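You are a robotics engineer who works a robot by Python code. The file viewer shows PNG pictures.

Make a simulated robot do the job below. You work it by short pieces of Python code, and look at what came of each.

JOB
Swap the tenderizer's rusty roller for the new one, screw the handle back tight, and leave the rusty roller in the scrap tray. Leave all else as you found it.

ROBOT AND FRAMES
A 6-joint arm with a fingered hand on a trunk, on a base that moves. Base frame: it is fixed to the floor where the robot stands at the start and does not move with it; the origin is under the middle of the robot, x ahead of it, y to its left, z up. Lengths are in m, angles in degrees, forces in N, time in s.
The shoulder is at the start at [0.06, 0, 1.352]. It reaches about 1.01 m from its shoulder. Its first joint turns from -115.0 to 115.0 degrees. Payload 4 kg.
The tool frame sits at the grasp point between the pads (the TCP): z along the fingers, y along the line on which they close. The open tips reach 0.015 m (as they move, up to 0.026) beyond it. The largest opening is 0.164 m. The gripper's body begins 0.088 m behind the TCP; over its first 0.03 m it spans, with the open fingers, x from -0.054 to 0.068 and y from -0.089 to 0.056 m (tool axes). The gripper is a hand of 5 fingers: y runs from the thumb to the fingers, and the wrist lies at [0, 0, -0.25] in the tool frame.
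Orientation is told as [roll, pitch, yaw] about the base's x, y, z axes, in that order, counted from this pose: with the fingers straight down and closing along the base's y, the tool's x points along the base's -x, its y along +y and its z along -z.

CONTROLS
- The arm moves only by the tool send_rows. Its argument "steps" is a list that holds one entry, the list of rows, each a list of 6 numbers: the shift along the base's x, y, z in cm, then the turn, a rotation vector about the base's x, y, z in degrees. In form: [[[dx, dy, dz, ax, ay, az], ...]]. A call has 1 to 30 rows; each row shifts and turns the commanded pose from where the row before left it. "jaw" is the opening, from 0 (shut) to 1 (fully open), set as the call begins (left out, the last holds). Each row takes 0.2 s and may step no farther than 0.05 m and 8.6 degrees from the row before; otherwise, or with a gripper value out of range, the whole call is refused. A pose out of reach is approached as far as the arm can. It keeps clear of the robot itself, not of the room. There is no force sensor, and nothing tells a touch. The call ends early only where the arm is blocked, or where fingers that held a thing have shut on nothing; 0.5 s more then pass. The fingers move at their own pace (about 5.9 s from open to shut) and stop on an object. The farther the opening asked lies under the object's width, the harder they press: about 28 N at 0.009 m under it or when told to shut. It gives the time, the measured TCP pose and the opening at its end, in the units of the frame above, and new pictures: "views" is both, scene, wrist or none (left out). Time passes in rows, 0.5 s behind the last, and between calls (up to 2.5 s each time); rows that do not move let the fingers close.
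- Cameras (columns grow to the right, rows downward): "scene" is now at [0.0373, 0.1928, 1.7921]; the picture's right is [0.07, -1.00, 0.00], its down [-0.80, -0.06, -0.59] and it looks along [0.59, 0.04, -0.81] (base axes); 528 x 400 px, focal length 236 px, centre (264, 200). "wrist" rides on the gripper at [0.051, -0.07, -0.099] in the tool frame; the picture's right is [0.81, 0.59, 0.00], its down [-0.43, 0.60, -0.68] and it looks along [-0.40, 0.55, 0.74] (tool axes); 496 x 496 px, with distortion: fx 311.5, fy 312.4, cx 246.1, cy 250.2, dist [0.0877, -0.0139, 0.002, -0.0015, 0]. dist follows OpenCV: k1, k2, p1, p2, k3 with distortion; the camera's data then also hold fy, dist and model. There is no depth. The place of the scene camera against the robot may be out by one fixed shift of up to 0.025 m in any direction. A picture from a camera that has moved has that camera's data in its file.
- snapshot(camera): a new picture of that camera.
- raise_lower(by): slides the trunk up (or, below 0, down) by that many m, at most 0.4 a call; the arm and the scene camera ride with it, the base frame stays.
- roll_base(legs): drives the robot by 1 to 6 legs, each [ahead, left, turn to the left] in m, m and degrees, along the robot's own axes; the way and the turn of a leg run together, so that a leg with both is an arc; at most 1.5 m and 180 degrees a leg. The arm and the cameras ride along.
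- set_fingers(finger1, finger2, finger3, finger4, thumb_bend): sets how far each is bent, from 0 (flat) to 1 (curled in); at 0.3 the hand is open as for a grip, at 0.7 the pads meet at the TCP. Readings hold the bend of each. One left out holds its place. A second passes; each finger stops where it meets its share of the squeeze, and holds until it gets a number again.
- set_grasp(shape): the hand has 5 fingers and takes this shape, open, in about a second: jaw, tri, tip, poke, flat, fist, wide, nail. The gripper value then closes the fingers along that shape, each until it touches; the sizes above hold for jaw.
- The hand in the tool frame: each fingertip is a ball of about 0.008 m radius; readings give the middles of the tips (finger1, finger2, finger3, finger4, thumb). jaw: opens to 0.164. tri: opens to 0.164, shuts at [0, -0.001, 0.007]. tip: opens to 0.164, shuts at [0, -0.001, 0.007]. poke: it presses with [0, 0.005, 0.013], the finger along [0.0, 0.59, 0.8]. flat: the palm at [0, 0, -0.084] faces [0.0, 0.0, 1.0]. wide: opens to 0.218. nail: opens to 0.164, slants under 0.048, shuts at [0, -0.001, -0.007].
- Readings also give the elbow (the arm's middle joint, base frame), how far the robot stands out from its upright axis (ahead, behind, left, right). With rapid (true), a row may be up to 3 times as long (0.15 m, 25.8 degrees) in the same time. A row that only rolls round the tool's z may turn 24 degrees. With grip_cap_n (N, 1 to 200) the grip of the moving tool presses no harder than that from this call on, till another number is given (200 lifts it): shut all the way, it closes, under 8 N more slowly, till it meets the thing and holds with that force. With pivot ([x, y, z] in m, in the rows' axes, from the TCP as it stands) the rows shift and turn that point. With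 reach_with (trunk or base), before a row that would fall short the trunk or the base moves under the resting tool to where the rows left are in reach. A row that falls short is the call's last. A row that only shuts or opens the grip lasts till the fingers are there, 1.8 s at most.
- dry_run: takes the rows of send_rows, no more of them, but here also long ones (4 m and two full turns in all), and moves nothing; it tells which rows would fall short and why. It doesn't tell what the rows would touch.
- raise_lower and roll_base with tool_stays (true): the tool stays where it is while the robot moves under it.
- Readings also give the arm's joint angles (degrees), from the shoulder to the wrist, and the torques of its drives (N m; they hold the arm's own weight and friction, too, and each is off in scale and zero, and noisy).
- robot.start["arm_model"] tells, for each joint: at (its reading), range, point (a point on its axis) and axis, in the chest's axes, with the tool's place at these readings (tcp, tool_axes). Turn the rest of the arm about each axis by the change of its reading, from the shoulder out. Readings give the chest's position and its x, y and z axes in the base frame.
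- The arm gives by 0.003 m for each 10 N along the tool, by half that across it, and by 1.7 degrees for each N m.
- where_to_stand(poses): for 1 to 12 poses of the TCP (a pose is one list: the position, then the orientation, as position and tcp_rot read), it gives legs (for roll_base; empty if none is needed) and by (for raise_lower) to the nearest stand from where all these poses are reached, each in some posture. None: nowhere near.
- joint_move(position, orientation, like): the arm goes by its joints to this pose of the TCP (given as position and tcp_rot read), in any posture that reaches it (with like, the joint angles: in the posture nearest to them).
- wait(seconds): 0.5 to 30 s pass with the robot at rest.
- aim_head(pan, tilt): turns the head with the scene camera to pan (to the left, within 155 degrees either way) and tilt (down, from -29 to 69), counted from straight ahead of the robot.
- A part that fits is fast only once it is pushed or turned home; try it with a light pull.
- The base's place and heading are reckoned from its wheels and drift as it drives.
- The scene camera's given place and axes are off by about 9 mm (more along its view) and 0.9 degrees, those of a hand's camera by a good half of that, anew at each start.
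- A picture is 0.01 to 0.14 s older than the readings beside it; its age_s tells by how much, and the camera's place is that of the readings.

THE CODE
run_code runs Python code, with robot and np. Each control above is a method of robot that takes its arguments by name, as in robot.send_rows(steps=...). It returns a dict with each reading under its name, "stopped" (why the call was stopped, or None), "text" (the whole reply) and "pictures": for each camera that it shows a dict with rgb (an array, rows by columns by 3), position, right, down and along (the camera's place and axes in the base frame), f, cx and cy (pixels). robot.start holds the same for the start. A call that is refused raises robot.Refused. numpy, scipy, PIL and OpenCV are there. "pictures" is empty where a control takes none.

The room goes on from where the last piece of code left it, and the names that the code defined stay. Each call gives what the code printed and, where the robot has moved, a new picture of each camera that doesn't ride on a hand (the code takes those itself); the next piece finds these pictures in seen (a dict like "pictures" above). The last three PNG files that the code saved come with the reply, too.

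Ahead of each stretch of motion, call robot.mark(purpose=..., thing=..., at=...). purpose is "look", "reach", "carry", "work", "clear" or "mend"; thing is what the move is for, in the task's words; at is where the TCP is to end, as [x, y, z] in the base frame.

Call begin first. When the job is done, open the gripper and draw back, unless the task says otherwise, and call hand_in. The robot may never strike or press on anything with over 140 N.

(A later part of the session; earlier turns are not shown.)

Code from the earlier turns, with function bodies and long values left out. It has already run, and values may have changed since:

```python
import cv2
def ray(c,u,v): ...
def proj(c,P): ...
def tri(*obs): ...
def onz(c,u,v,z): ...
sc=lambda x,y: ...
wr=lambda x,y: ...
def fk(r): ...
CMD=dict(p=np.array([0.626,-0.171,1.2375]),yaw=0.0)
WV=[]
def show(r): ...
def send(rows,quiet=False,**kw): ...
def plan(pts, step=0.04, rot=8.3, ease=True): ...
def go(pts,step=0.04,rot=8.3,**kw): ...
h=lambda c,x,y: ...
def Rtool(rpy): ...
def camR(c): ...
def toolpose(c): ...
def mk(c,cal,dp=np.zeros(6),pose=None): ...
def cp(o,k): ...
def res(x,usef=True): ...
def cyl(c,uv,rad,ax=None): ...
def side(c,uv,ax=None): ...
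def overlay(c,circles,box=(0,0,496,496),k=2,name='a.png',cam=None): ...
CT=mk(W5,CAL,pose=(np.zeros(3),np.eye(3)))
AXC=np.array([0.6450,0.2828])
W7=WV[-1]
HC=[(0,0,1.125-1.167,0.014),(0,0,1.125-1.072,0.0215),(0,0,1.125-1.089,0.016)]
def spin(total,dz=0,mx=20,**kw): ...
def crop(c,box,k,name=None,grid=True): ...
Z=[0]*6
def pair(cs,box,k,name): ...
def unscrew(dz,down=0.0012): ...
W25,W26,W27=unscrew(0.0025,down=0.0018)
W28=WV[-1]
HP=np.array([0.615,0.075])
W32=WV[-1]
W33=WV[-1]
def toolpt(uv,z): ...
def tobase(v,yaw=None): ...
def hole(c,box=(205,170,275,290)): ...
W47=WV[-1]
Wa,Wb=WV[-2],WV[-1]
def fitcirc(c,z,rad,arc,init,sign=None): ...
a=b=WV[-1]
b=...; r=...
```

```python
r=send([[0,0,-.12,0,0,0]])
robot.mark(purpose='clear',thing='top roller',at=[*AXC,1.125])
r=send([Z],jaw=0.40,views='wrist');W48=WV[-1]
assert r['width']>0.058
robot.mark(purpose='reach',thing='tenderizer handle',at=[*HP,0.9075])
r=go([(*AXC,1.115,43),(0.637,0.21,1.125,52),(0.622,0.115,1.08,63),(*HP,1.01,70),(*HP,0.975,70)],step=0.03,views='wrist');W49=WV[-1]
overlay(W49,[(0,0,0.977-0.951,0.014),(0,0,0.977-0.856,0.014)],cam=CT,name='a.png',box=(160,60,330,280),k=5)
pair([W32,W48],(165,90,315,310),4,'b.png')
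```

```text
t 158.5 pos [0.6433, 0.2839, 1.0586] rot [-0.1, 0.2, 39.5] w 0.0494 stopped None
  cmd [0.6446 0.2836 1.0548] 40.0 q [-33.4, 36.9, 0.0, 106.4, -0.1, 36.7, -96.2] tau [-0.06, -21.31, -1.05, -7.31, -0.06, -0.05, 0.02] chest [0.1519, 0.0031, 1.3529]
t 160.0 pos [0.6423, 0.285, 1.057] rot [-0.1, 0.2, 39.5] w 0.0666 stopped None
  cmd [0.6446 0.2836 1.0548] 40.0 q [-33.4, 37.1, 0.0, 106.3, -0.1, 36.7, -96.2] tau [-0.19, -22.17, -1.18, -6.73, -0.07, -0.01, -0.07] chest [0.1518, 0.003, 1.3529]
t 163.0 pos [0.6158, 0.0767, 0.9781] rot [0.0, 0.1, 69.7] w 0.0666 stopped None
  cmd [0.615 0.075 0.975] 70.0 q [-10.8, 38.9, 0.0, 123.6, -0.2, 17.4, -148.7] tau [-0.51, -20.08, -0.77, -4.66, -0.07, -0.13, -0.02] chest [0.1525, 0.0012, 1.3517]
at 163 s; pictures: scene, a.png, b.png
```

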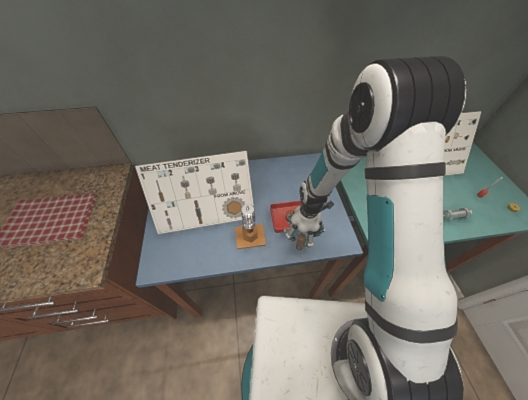

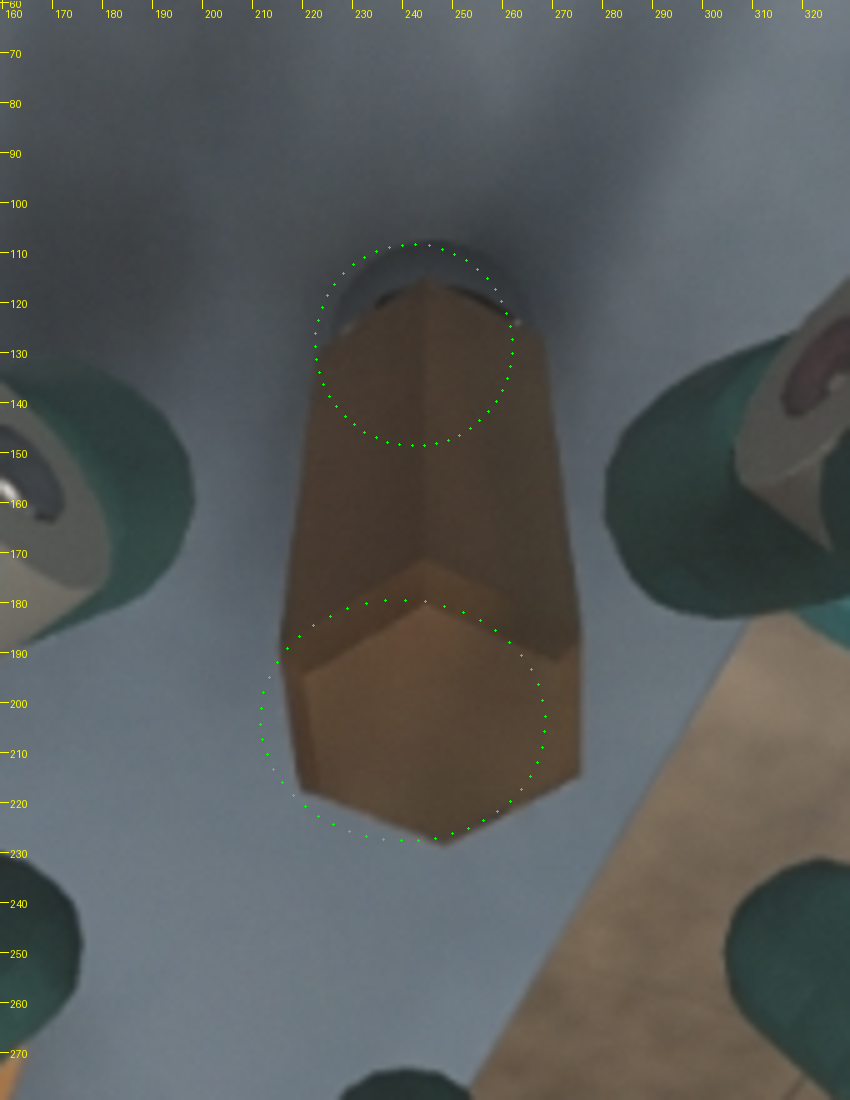

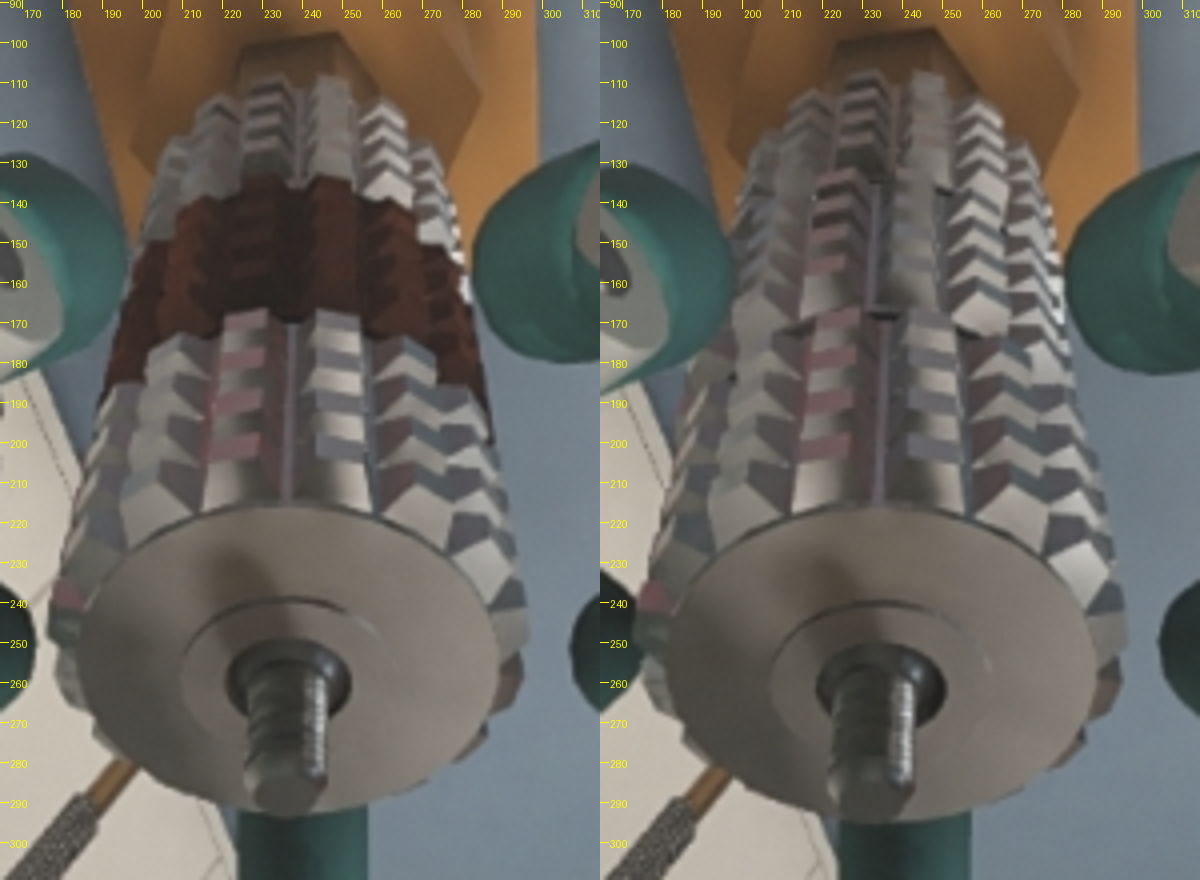

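```python
off=tobase(toolpt((245.7,204.7),0.026)-toolpt((240,203.7),0.026));print(off)
HP2=HP+off[:2]
r=go([(*HP2,0.955,70),(*HP2,0.9065,70)],step=0.016,views='wrist',jaw=0.3);W50=WV[-1]
overlay(W50,HC,cam=CT,name='a.png',box=(160,120,330,370),k=4)
```

```text
[-0.0026381  -0.00109843  0.        ]
t 164.7 pos [0.6119, 0.0755, 0.9109] rot [0.0, 0.1, 69.7] w 0.0481 stopped None
  cmd [0.6124 0.0739 0.9065] 70.0 q [-10.6, 49.7, 0.0, 119.8, -0.4, 10.4, -148.6] tau [0.51, -21.51, -1.47, -2.53, -0.15, -0.1, -0.07] chest [0.1525, 0.0013, 1.3517]
at 165 s; pictures: scene, a.png
```

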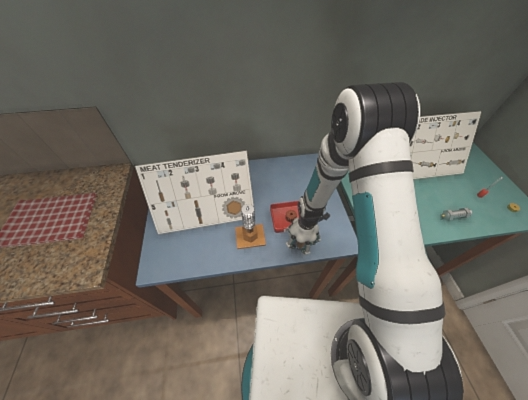

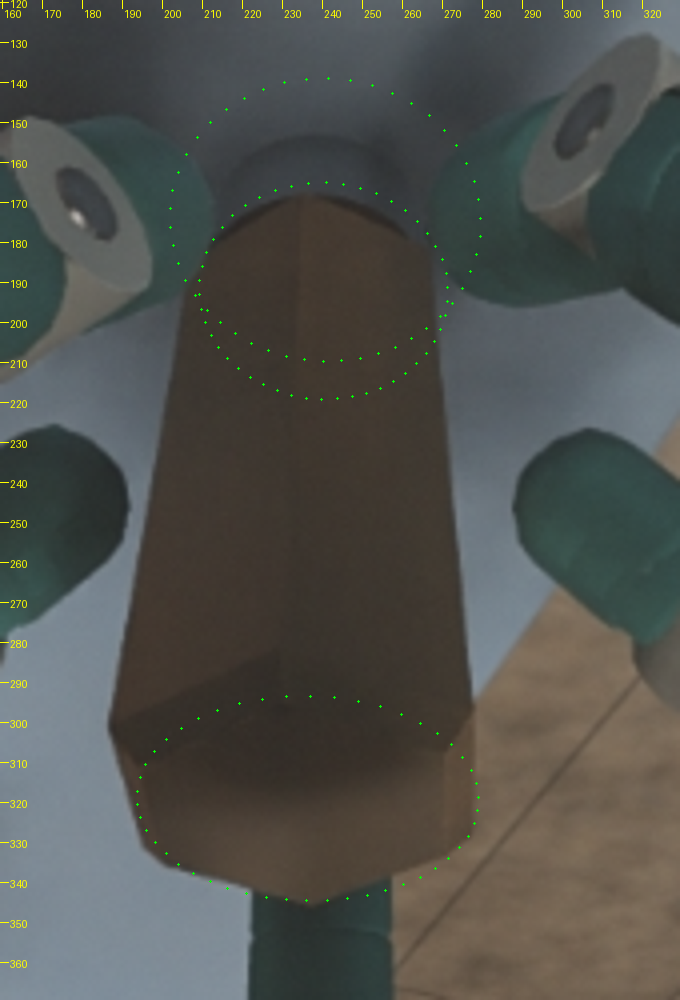

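```python
r=send([[0.12,0.04,-0.1,0,0,0],Z,Z,Z,Z,Z],jaw=0.0,views='wrist');W51=WV[-1];print(r['fingertips'])
assert 0.02<r['width']<0.032
HP2=CMD['p'][:2].copy()
robot.mark(purpose='carry',thing='tenderizer handle',at=[*AXC,1.13])
r=go([(*HP2,0.98,72),(0.618,0.10,1.09,83),(0.633,0.20,1.17,98),(*AXC,1.172,110)],step=0.03,views='wrist');W52=WV[-1];print(r['fingertips'])
pair([W28,W52],(175,80,305,360),4,'a.png')
pair([W28,W52],(200,100,280,190),9,'b.png')
```

```text
t 166.4 pos [0.6127, 0.0739, 0.9081] rot [0.0, 0.1, 69.7] w 0.0256 stopped None
  cmd [0.6136 0.0743 0.9055] 70.0 q [-10.5, 49.9, 0.0, 119.6, -0.4, 10.4, -148.7] tau [-0.18, -21.88, -0.86, -3.18, -0.08, -0.06, -0.01] chest [0.1525, 0.0012, 1.3517]
[[0.0176, -0.0063, 0.0063], [0.0131, 0.0167, 0.0059], [-0.0139, 0.0178, 0.0057], [-0.0185, -0.0065, 0.0061], [0.0, -0.018, 0.0066]]
t 170.0 pos [0.6445, 0.2823, 1.1742] rot [0.1, 0.1, 109.7] w 0.0257 stopped None
  cmd [0.645  0.2828 1.172 ] 110.0 q [-33.2, 24.5, 0.0, 105.6, 0.0, 49.8, -166.5] tau [0.11, -20.18, -1.13, -9.15, -0.01, -0.01, -0.02] chest [0.1525, 0.002, 1.3526]
[[0.0176, -0.0063, 0.0063], [0.0113, 0.0166, 0.006], [-0.0123, 0.0182, 0.0064], [-0.0185, -0.0065, 0.0061], [0.0, -0.018, 0.0066]]
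at 170 s; pictures: scene, a.png, b.png
```

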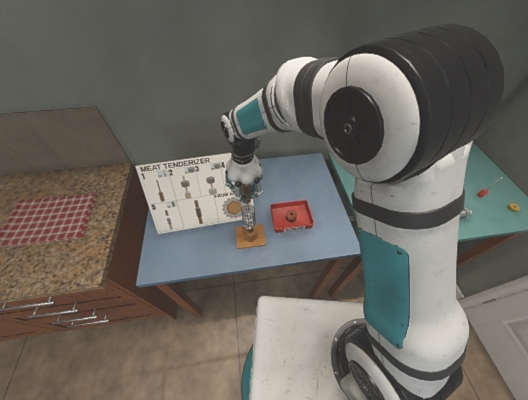

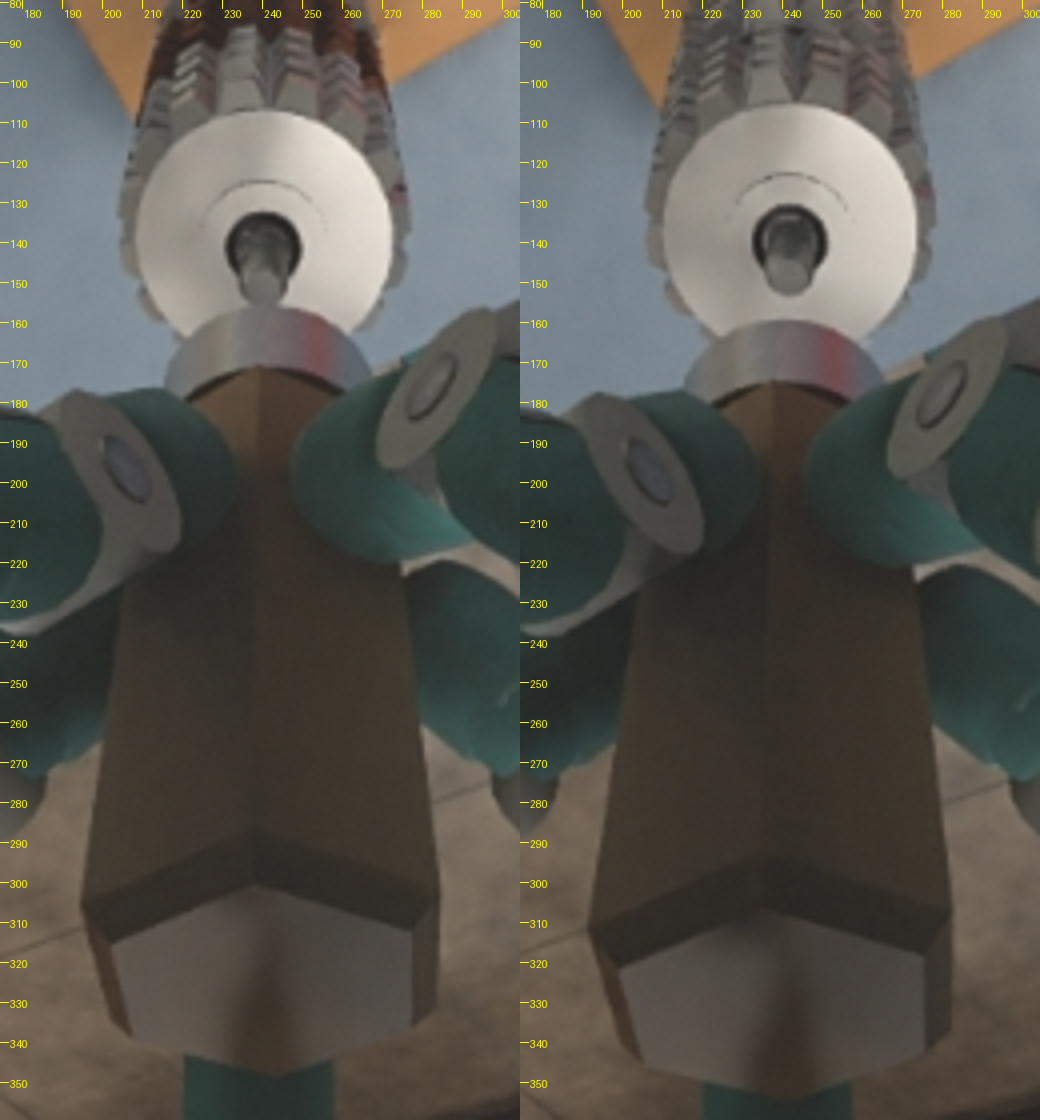

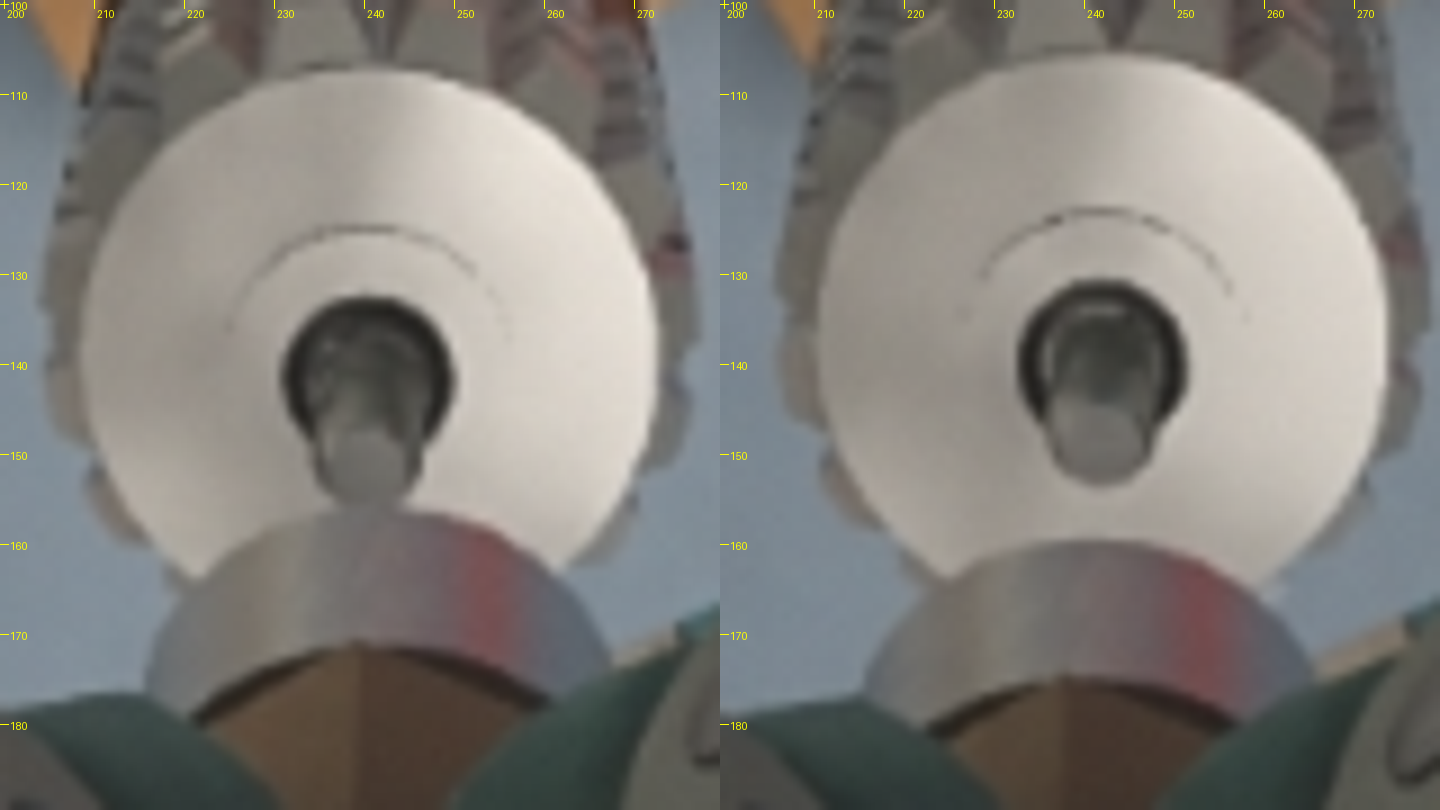

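```python
away=np.array([-0.588,0.809,0]);rt=np.array([0.809,0.588,0])
def ar(P): return np.round([P@away*1000,P@rt*1000],1)
for nm,zt,stud,hol,fer,zf in (('W28',1.1730,(240.3,151.5),(240.3,141.3),(240.8,156.0),0.0535),('W52',1.1743,(241.7,148.6),(242,139.6),(240.0,159.3),0.0513)):
    print(nm,'stud',ar(toolpt(stud,zt-1.086)),'hole',ar(toolpt(hol,zt-1.072)),'ferrule',ar(toolpt(fer,zf)+0.014*away))
print('W27 roller',fitcirc(W27,1.134-1.071,0.0213,80,(0,0)),np.round(1000*tobase(toolpt((240.5,155.7),0.0535)+0.014*away),1))
print('W52 roller',fitcirc(W52,1.1743-1.071,0.0213,120,(0,0)),np.round(1000*tobase(toolpt((240.0,159.3),0.0513)+0.014*away),1))
print(tobase(away),tobase(rt))
```

```text
W28 stud [ 0.6 -0.9] hole [-0.  -1.1] ferrule [1.7 0. ]
W52 stud [-0.7 -0. ] hole [-0.6  0. ] ferrule [ 2.4 -0.4]
W27 roller (array([ -0.6,  -0. , -63. ]), 0.64) [ -1.4   0.5 -53.5]
W52 roller (array([ 1.000e-01, -2.000e-01, -1.033e+02]), 0.86) [ -2.2   1.  -51.3]
[-0.96131917  0.27584497  0.        ] [-0.27584497 -0.96131917  0.        ]
at 170 s; pictures: none, as the robot has not moved
```

```python
robot.mark(purpose='work',thing='tenderizer handle',at=[0.6464,0.282,1.125])
r=send([[0.07,-0.04,-.8,0,0,0],[0.07,-0.04,-1.2,0,0,0],[0,0,-.9,0,0,0],[0,0,-.5,0,0,0]],views='wrist');W53=WV[-1]
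print('roller',fitcirc(W53,1.1403-1.071,0.0213,80,(0,0)))
pair([W27,W53],(195,105,285,195),8,'b.png')
```

```text
t 171.3 pos [0.645, 0.2825, 1.1406] rot [0.1, 0.0, 109.7] w 0.0256 stopped None
  cmd [0.6464 0.282  1.138 ] 110.0 q [-33.1, 27.8, 0.0, 106.4, 0.0, 45.8, -166.6] tau [-0.25, -20.21, -1.03, -8.58, -0.09, -0.11, -0.03] chest [0.1528, 0.0023, 1.3526]
roller (array([ -1. ,   0.3, -69.3]), 0.75)
at 171 s; pictures: scene, b.png
```

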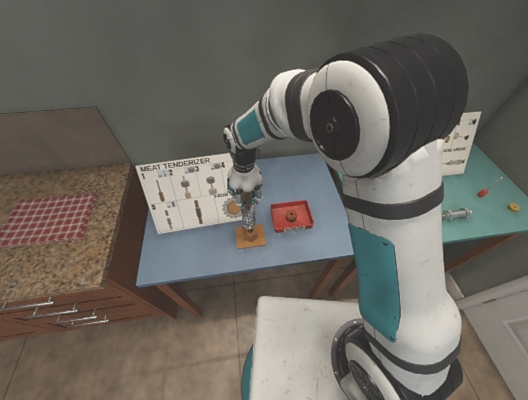

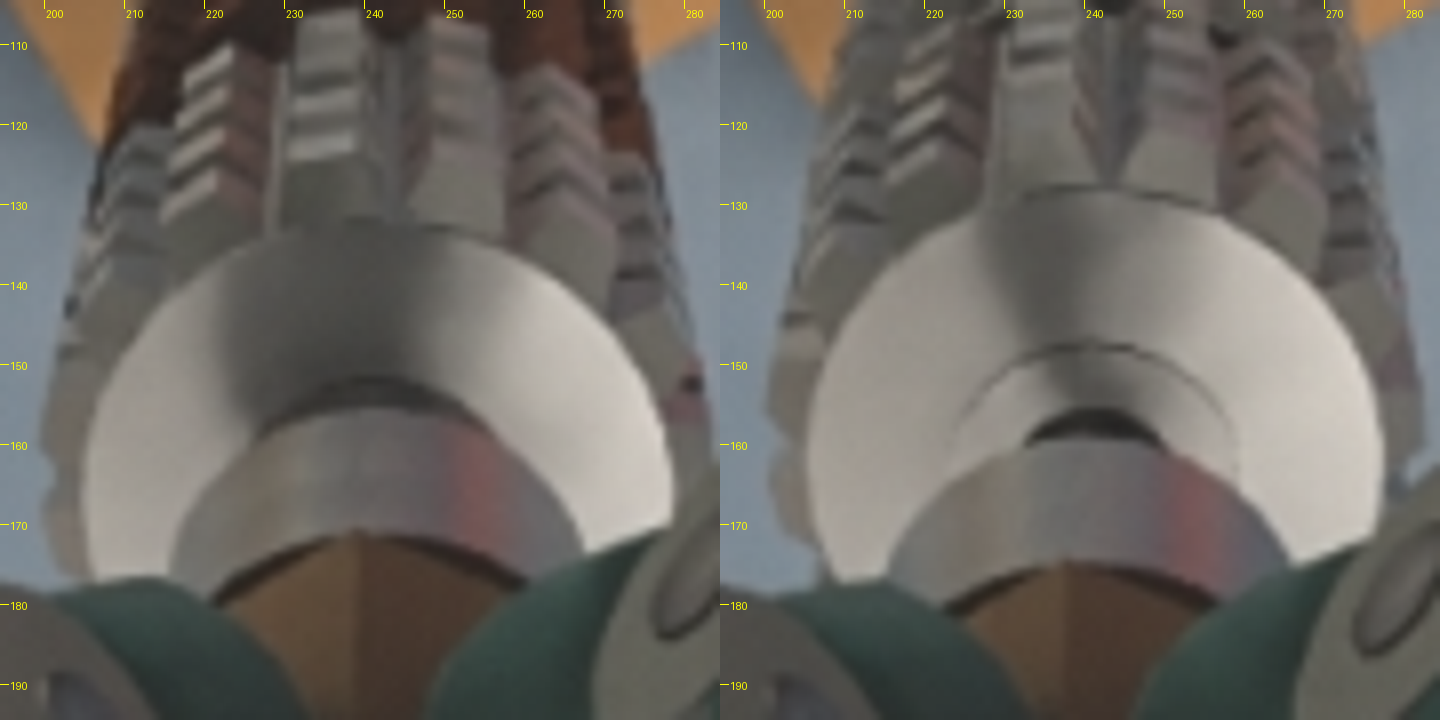

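```python
r=send([[0.02,-0.01,-.35,0,0,0],[0,0,-.3,0,0,0],[0,0,-.15,0,0,0]],views='wrist')
while r['joint torques'][1]<-19.6 and CMD['p'][2]>1.1225:
    r=send([[0,0,-.2,0,0,0]],views='wrist')
W54=WV[-1]
pair([W26,W54],(195,105,285,195),8,'b.png')
```

```text
t 172.2 pos [0.6444, 0.2812, 1.1307] rot [0.1, 0.0, 109.7] w 0.0256 stopped None
  cmd [0.6466 0.2819 1.13  ] 110.0 q [-33.0, 28.7, 0.0, 106.6, 0.0, 44.6, -166.7] tau [-0.35, -21.35, -1.07, -8.21, -0.05, -0.11, -0.04] chest [0.153, 0.0023, 1.3526]
t 172.8 pos [0.6459, 0.2833, 1.1288] rot [0.1, 0.0, 109.7] w 0.0256 stopped None
  cmd [0.6466 0.2819 1.128 ] 110.0 q [-32.9, 29.0, 0.0, 106.4, 0.0, 44.6, -166.8] tau [-0.02, -21.34, -1.26, -8.66, -0.06, -0.1, -0.06] chest [0.153, 0.0023, 1.3526]
t 173.4 pos [0.6459, 0.2823, 1.128] rot [0.1, 0.0, 109.7] w 0.0256 stopped None
  cmd [0.6466 0.2819 1.126 ] 110.0 q [-32.9, 29.2, 0.0, 106.4, 0.0, 44.4, -166.8] tau [0.31, -20.92, -1.0, -7.87, -0.13, -0.06, -0.03] chest [0.1529, 0.0023, 1.3526]
t 173.8 pos [0.6462, 0.2824, 1.1278] rot [0.0, 0.0, 109.7] w 0.0257 stopped None
  cmd [0.6466 0.2819 1.124 ] 110.0 q [-32.9, 29.3, 0.0, 106.4, 0.0, 44.3, -166.8] tau [0.08, -18.19, -1.14, -7.11, -0.03, -0.23, -0.06] chest [0.1525, 0.0021, 1.3527]
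at 174 s; pictures: scene, b.png
```

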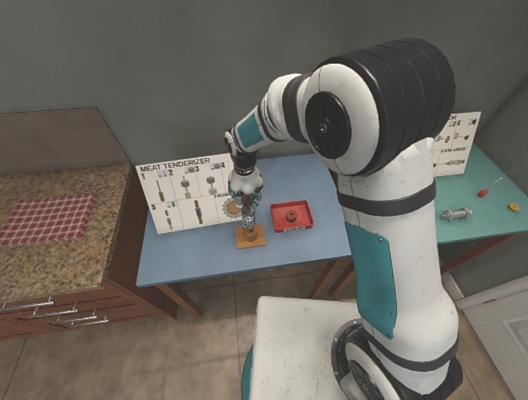

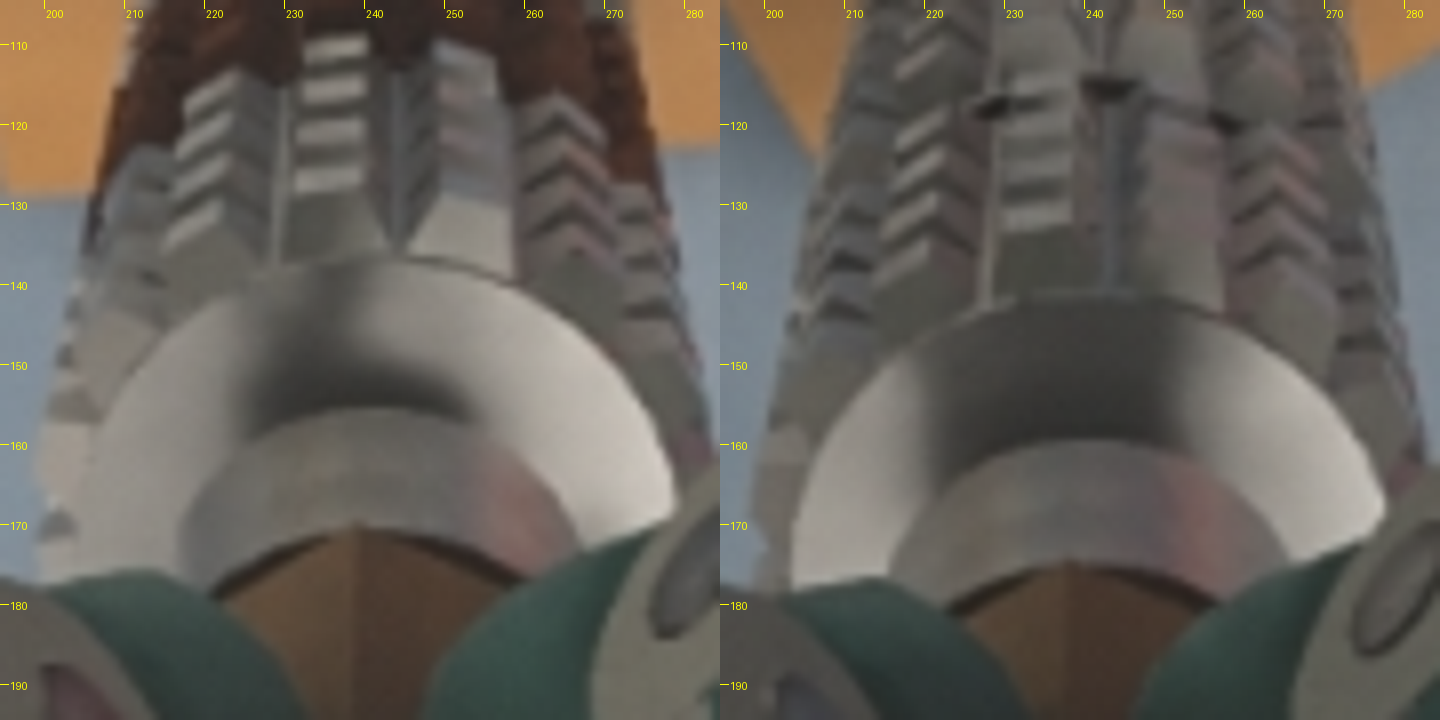

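```python
n=20;w=np.r_[.4,.7,np.ones(n-3),.5];w/=w.sum();th=np.radians(np.r_[0,np.cumsum(-336*w)])
e=np.array([0.0011,-0.0004]);pos=np.c_[e[0]*np.cos(th)-e[1]*np.sin(th),e[0]*np.sin(th)+e[1]*np.cos(th)]
rows=np.c_[np.diff(pos,axis=0)*100,-0.15*w,np.zeros((n,2)),-336*w]
r=send(rows,views='wrist');W55=WV[-1];print(r['fingertips'])
pair([W26,W54,W55],(195,105,285,195),6,'b.png')
overlay(W55,HC,cam=CT,name='a.png')
```

```text
t 178.2 pos [0.6461, 0.2845, 1.1262] rot [0.1, 0.0, 133.4] w 0.0259 stopped None
  cmd [0.6467 0.2824 1.1225] -226.0 q [-33.0, 29.5, 0.0, 106.2, 0.1, 44.3, 169.5] tau [-0.38, -19.05, -1.14, -6.35, 0.03, -0.06, -0.12] chest [0.1524, 0.0019, 1.3527]
[[0.0176, -0.0063, 0.0063], [0.0113, 0.0166, 0.006], [-0.0123, 0.0182, 0.0064], [-0.0185, -0.0065, 0.0061], [0.0, -0.018, 0.0066]]
at 178 s; pictures: scene, b.png, a.png
```

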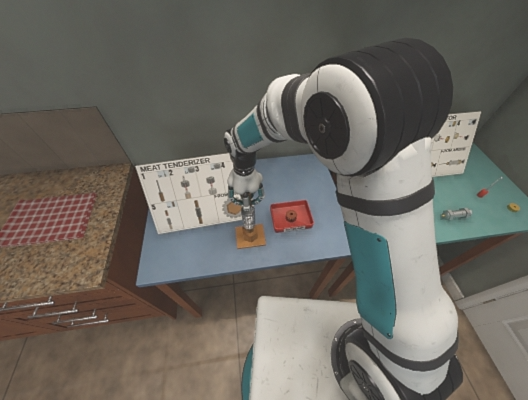

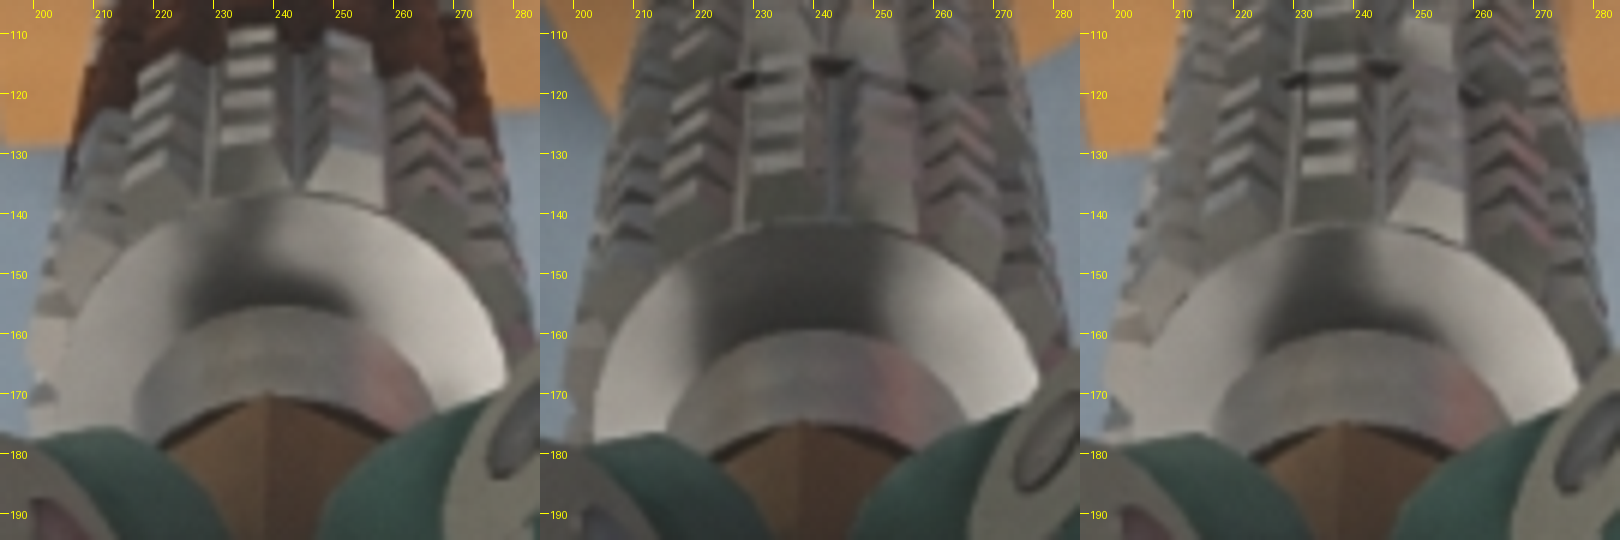

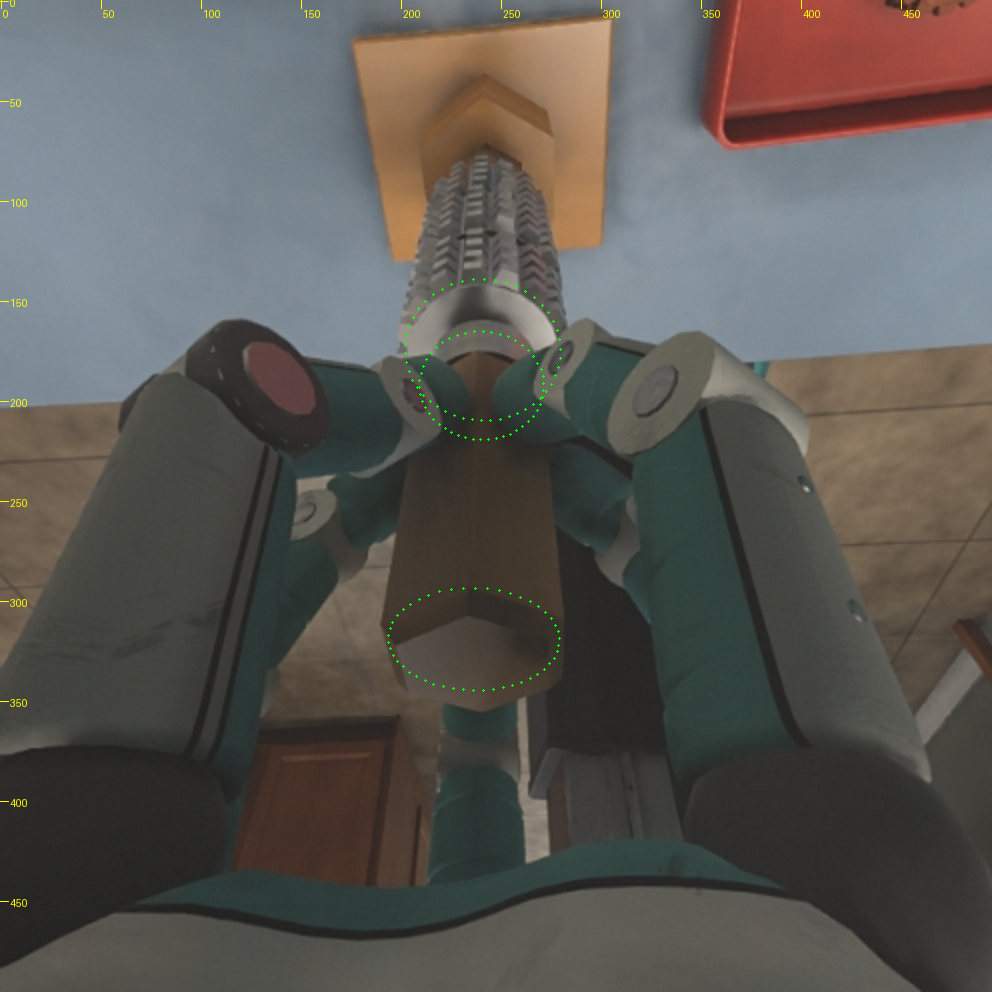

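```python
AXS=np.array([0.6455,0.2824])
def regrip(up):
    r=send([Z],jaw=0.28)
    assert r['width']>0.040
    n=15;w=np.r_[.5,np.ones(n-1),.5];w/=w.sum();d=np.r_[AXS-CMD['p'][:2],up]*100
    r=send(np.c_[np.outer(w,d),np.zeros((n+1,2)),(110-CMD['yaw'])*w],views='wrist');a=WV[-1]
    r=send([Z],jaw=0.0,views='wrist');b=WV[-1]
    assert r['width']<0.032
    return a,b
def screw(total,dz,pre=0.0015,mx=21):
    n=int(np.ceil(total/mx));w=np.r_[.5,np.ones(n-1),.5];w/=w.sum()
    rows=np.array([[0,0,-dz*100*a,0,0,-total*a] for a in w]);rows[:3,2]-=pre*100/3
    return send(rows,views='wrist')
a1,b1=regrip(0.002)
r=screw(336,0.0012);c1_=WV[-1];print(r['fingertips'])
pair([W55,a1,b1,c1_],(200,115,280,195),5,'a.png')
if abs(r['joint torques'][6])<0.3 and not r['stopped']:
    a2,b2=regrip(0.0015)
    r=screw(336,0.0012);c2_=WV[-1];print(r['fingertips'])
    pair([W7,a2,b2,c2_],(200,115,280,195),5,'b.png')
```

```text
t 179.8 pos [0.6453, 0.2816, 1.1248] rot [0.0, 0.0, 133.7] w 0.0468 stopped None
  cmd [0.6467 0.2824 1.1225] -226.0 q [-33.1, 29.6, 0.0, 106.4, 0.1, 44.1, 169.2] tau [-0.02, -20.76, -1.23, -7.98, 0.0, -0.07, -0.09] chest [0.1528, 0.0022, 1.3526]
t 183.4 pos [0.6449, 0.2821, 1.1267] rot [0.2, 0.3, 109.8] w 0.0465 stopped None
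  cmd [0.6455 0.2824 1.1245] 110.0 q [-33.2, 29.3, 0.0, 106.5, -0.3, 44.3, -166.5] tau [-0.15, -20.12, -1.03, -8.18, -0.1, 0.03, 0.04] chest [0.1528, 0.0022, 1.3526]
t 185.2 pos [0.6462, 0.283, 1.1238] rot [0.0, 0.3, 109.6] w 0.0271 stopped None
  cmd [0.6455 0.2824 1.1245] 110.0 q [-33.2, 29.4, 0.0, 106.6, -0.4, 44.1, -166.2] tau [-0.17, -22.9, -1.09, -8.37, -0.07, 0.02, 0.0] chest [0.1522, 0.0032, 1.3518]
t 189.1 pos [0.6451, 0.284, 1.1236] rot [0.0, 0.2, 133.8] w 0.0275 stopped None
  cmd [0.6455 0.2824 1.1218] -226.0 q [-33.2, 29.4, 0.0, 106.8, -0.3, 43.6, 169.5] tau [0.61, -20.12, -0.72, -7.38, 0.0, 0.39, -0.02] chest [0.152, 0.0032, 1.3519]
[[0.0225, -0.0057, 0.0058], [0.0132, 0.0167, 0.0066], [-0.0115, 0.0161, 0.0063], [-0.0166, -0.0048, 0.006], [-0.0006, -0.0194, 0.005]]
t 190.4 pos [0.6448, 0.2838, 1.1232] rot [0.0, 0.2, 134.0] w 0.0476 stopped None
  cmd [0.6455 0.2824 1.1218] -226.0 q [-33.2, 29.5, 0.0, 106.8, -0.1, 43.7, 169.1] tau [0.0, -21.32, -1.04, -8.13, -0.01, -0.05, 0.02] chest [0.1519, 0.003, 1.3518]
t 194.8 pos [0.6452, 0.2837, 1.1237] rot [-0.1, 0.3, 109.9] w 0.0476 stopped None
  cmd [0.6455 0.2824 1.1233] 110.0 q [-33.2, 29.4, 0.0, 106.8, -0.4, 43.6, -166.6] tau [0.13, -20.79, -1.42, -8.35, 0.04, -0.15, -0.12] chest [0.1519, 0.003, 1.3518]
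t 197.3 pos [0.6426, 0.2819, 1.1237] rot [-0.1, 0.2, 109.9] w 0.0271 stopped None
  cmd [0.6455 0.2824 1.1233] 110.0 q [-33.2, 29.3, 0.0, 107.1, -0.3, 43.4, -166.5] tau [-0.05, -24.75, -1.11, -9.95, -0.09, 0.05, -0.08] chest [0.1527, 0.0034, 1.3517]
t 201.2 pos [0.643, 0.2833, 1.121] rot [0.0, -0.1, 133.5] w 0.0268 stopped None
  cmd [0.6455 0.2824 1.1206] -226.0 q [-33.1, 29.6, 0.0, 106.9, 0.2, 43.3, 169.3] tau [-0.67, -21.62, -1.21, -8.88, 0.11, 0.09, 0.03] chest [0.1523, 0.0031, 1.3518]
[[0.0177, -0.0055, 0.0059], [0.0112, 0.0161, 0.0059], [-0.0117, 0.0172, 0.0059], [-0.0195, -0.0058, 0.0062], [-0.0003, -0.0197, 0.006]]
at 201 s; pictures: scene, a.png, b.png
```

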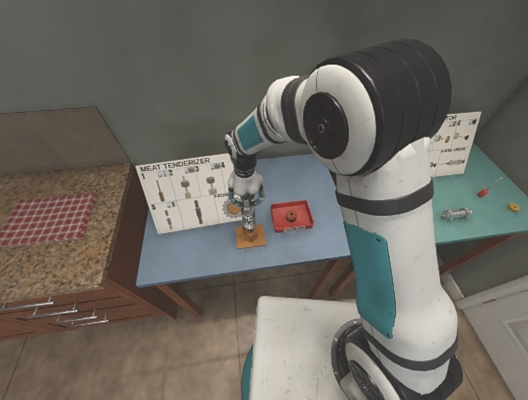

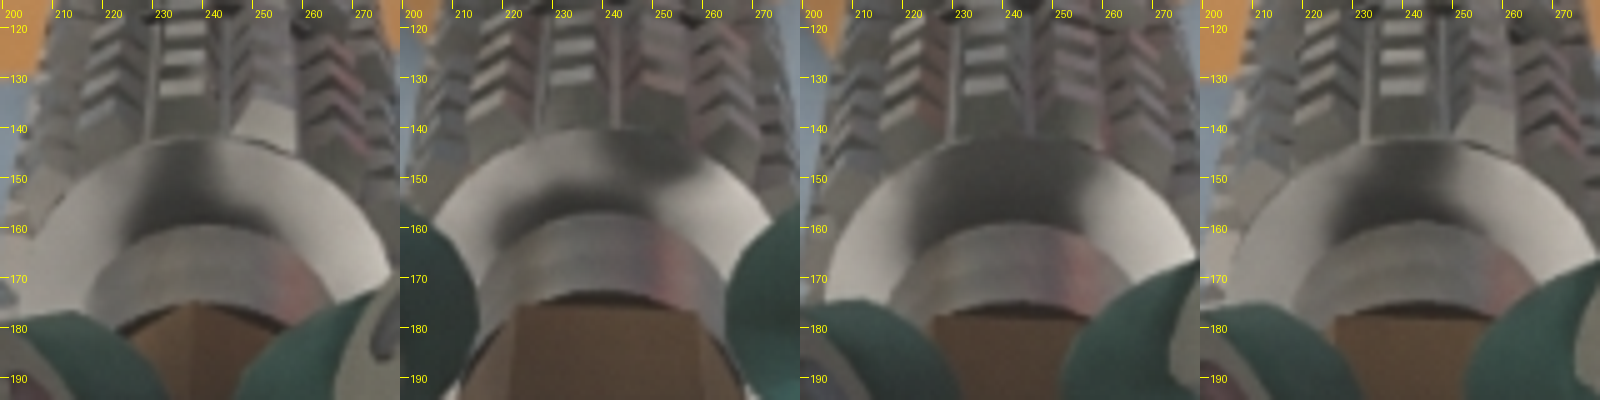

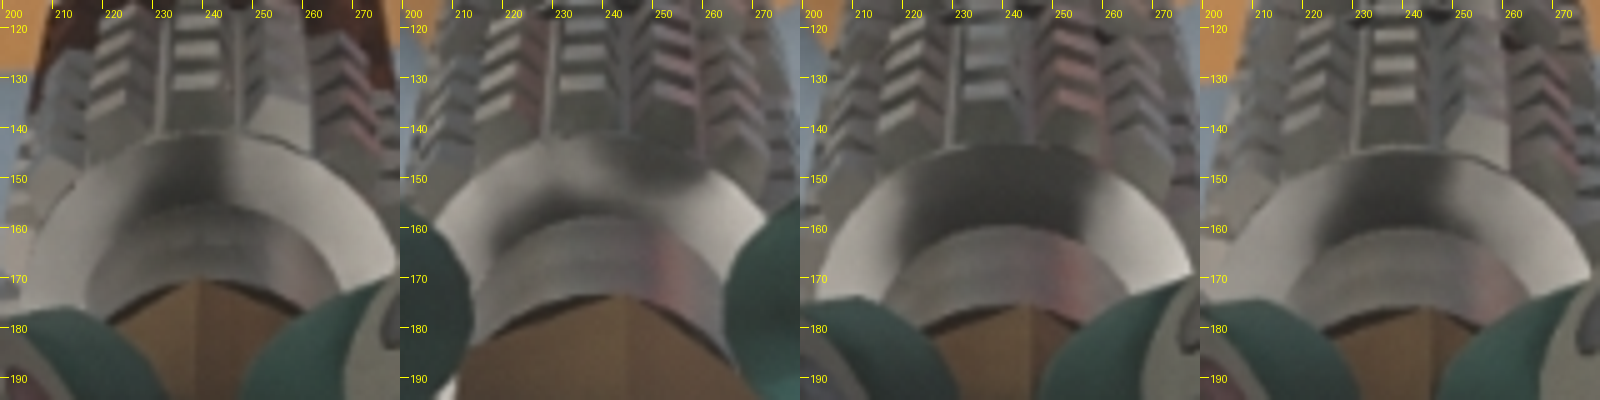

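```python
a1,b1=regrip(0.0015)
r=screw(336,0.0012);c1_=WV[-1];print(r['fingertips'])
L=[W7,c1_]
if abs(r['joint torques'][6])<0.25 and not r['stopped']:
    a2,b2=regrip(0.0015);print(b2['r']['fingertips'])
    L=[W7,b2]
    for i in range(3):
        r=screw(112,0.0004,pre=0.0015 if i==0 else 0,mx=17);L.append(WV[-1]);print(r['fingertips'])
        if abs(r['joint torques'][6]+.04)>0.2 or r['stopped']: break
pair(L,(200,115,280,195),4,'a.png')
overlay(WV[-1],HC,cam=CT,name='b.png')
```

```text
t 203.3 pos [0.6426, 0.2834, 1.1209] rot [-0.1, -0.1, 133.7] w 0.045 stopped None
  cmd [0.6455 0.2824 1.1206] -226.0 q [-33.1, 29.7, 0.0, 106.8, 0.2, 43.5, 169.2] tau [0.4, -20.6, -0.96, -8.63, 0.01, -0.11, -0.05] chest [0.1519, 0.003, 1.3518]
t 206.9 pos [0.644, 0.2824, 1.123] rot [0.2, 0.3, 110.0] w 0.045 stopped None
  cmd [0.6455 0.2824 1.1221] 110.0 q [-33.2, 29.7, 0.0, 106.5, -0.3, 43.9, -166.7] tau [0.35, -21.07, -1.16, -8.32, -0.08, 0.01, 0.01] chest [0.152, 0.0031, 1.3518]
t 208.6 pos [0.6451, 0.2822, 1.1222] rot [0.2, 0.4, 109.7] w 0.0242 stopped None
  cmd [0.6455 0.2824 1.1221] 110.0 q [-33.2, 29.7, 0.0, 106.5, -0.3, 43.8, -166.4] tau [-0.15, -22.6, -1.2, -8.82, -0.08, -0.01, 0.05] chest [0.1522, 0.0032, 1.3518]
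t 212.7 pos [0.6436, 0.2834, 1.121] rot [0.0, 0.2, 133.7] w 0.0241 stopped None
  cmd [0.6455 0.2824 1.1194] -226.0 q [-33.2, 29.7, 0.0, 106.9, -0.1, 43.2, 169.4] tau [0.18, -20.46, -1.2, -7.04, 0.22, 0.03, -0.01] chest [0.152, 0.003, 1.3518]
[[0.0204, -0.0071, 0.0054], [0.0128, 0.018, 0.0068], [-0.0122, 0.0163, 0.0059], [-0.0189, -0.007, 0.0059], [0.0002, -0.0188, 0.0072]]
t 214.0 pos [0.6435, 0.2835, 1.1206] rot [-0.1, 0.1, 133.8] w 0.0471 stopped None
  cmd [0.6455 0.2824 1.1194] -226.0 q [-33.1, 29.7, 0.0, 106.9, 0.1, 43.2, 169.1] tau [0.11, -20.88, -1.06, -8.46, 0.03, -0.08, -0.01] chest [0.1519, 0.003, 1.3518]
t 217.7 pos [0.6448, 0.2835, 1.1214] rot [0.2, 0.4, 109.7] w 0.0467 stopped None
  cmd [0.6455 0.2824 1.1209] 110.0 q [-33.2, 29.9, 0.0, 106.4, -0.3, 43.9, -166.5] tau [-0.66, -20.92, -1.19, -8.15, 0.02, 0.02, -0.09] chest [0.1519, 0.003, 1.3518]
t 219.6 pos [0.6458, 0.282, 1.1207] rot [0.2, 0.3, 109.5] w 0.0275 stopped None
  cmd [0.6455 0.2824 1.1209] 110.0 q [-33.2, 29.9, 0.0, 106.5, -0.2, 43.7, -166.2] tau [0.03, -22.13, -0.74, -8.28, 0.09, 0.07, -0.06] chest [0.1521, 0.0031, 1.3518]
[[0.0185, -0.0058, 0.0048], [0.0112, 0.0167, 0.0057], [-0.0128, 0.0168, 0.0062], [-0.021, -0.0051, 0.0065], [-0.0004, -0.0216, 0.0066]]
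t 221.6 pos [0.6455, 0.2823, 1.1202] rot [-0.2, -0.2, -2.1] w 0.0274 stopped None
  cmd [0.6455 0.2824 1.119 ] -2.0 q [-33.2, 29.9, 0.0, 106.7, -0.3, 43.3, -54.5] tau [0.17, -20.21, -0.84, -8.57, 0.05, -0.05, -0.04] chest [0.1519, 0.003, 1.3518]
[[0.0183, -0.0061, 0.0044], [0.0108, 0.0143, 0.0056], [-0.0128, 0.0168, 0.0062], [-0.0201, -0.006, 0.0062], [-0.0004, -0.0216, 0.0066]]
t 223.5 pos [0.6447, 0.2829, 1.1198] rot [-0.1, -0.2, -114.4] w 0.0275 stopped None
  cmd [0.6455 0.2824 1.1186] -114.0 q [-33.1, 30.1, 0.0, 106.4, 0.0, 43.6, 57.3] tau [-0.5, -20.67, -0.95, -7.54, -0.02, 0.1, -0.1] chest [0.152, 0.003, 1.3518]
[[0.0183, -0.0061, 0.0044], [0.0108, 0.0163, 0.0056], [-0.0128, 0.0168, 0.0062], [-0.0201, -0.006, 0.0062], [-0.0004, -0.0216, 0.0066]]
t 225.6 pos [0.6443, 0.2827, 1.1194] rot [-0.1, 0.1, 133.3] w 0.0279 stopped None
  cmd [0.6455 0.2824 1.1182] -226.0 q [-33.1, 30.0, 0.0, 106.7, -0.1, 43.1, 169.8] tau [-0.58, -18.85, -1.2, -7.16, 0.19, -0.13, 0.01] chest [0.1517, 0.0028, 1.3518]
[[0.0183, -0.0061, 0.0044], [0.0108, 0.0163, 0.0056], [-0.0128, 0.0168, 0.0062], [-0.0208, -0.007, 0.006], [-0.0004, -0.0216, 0.0066]]
at 226 s; pictures: scene, a.png, b.png
```

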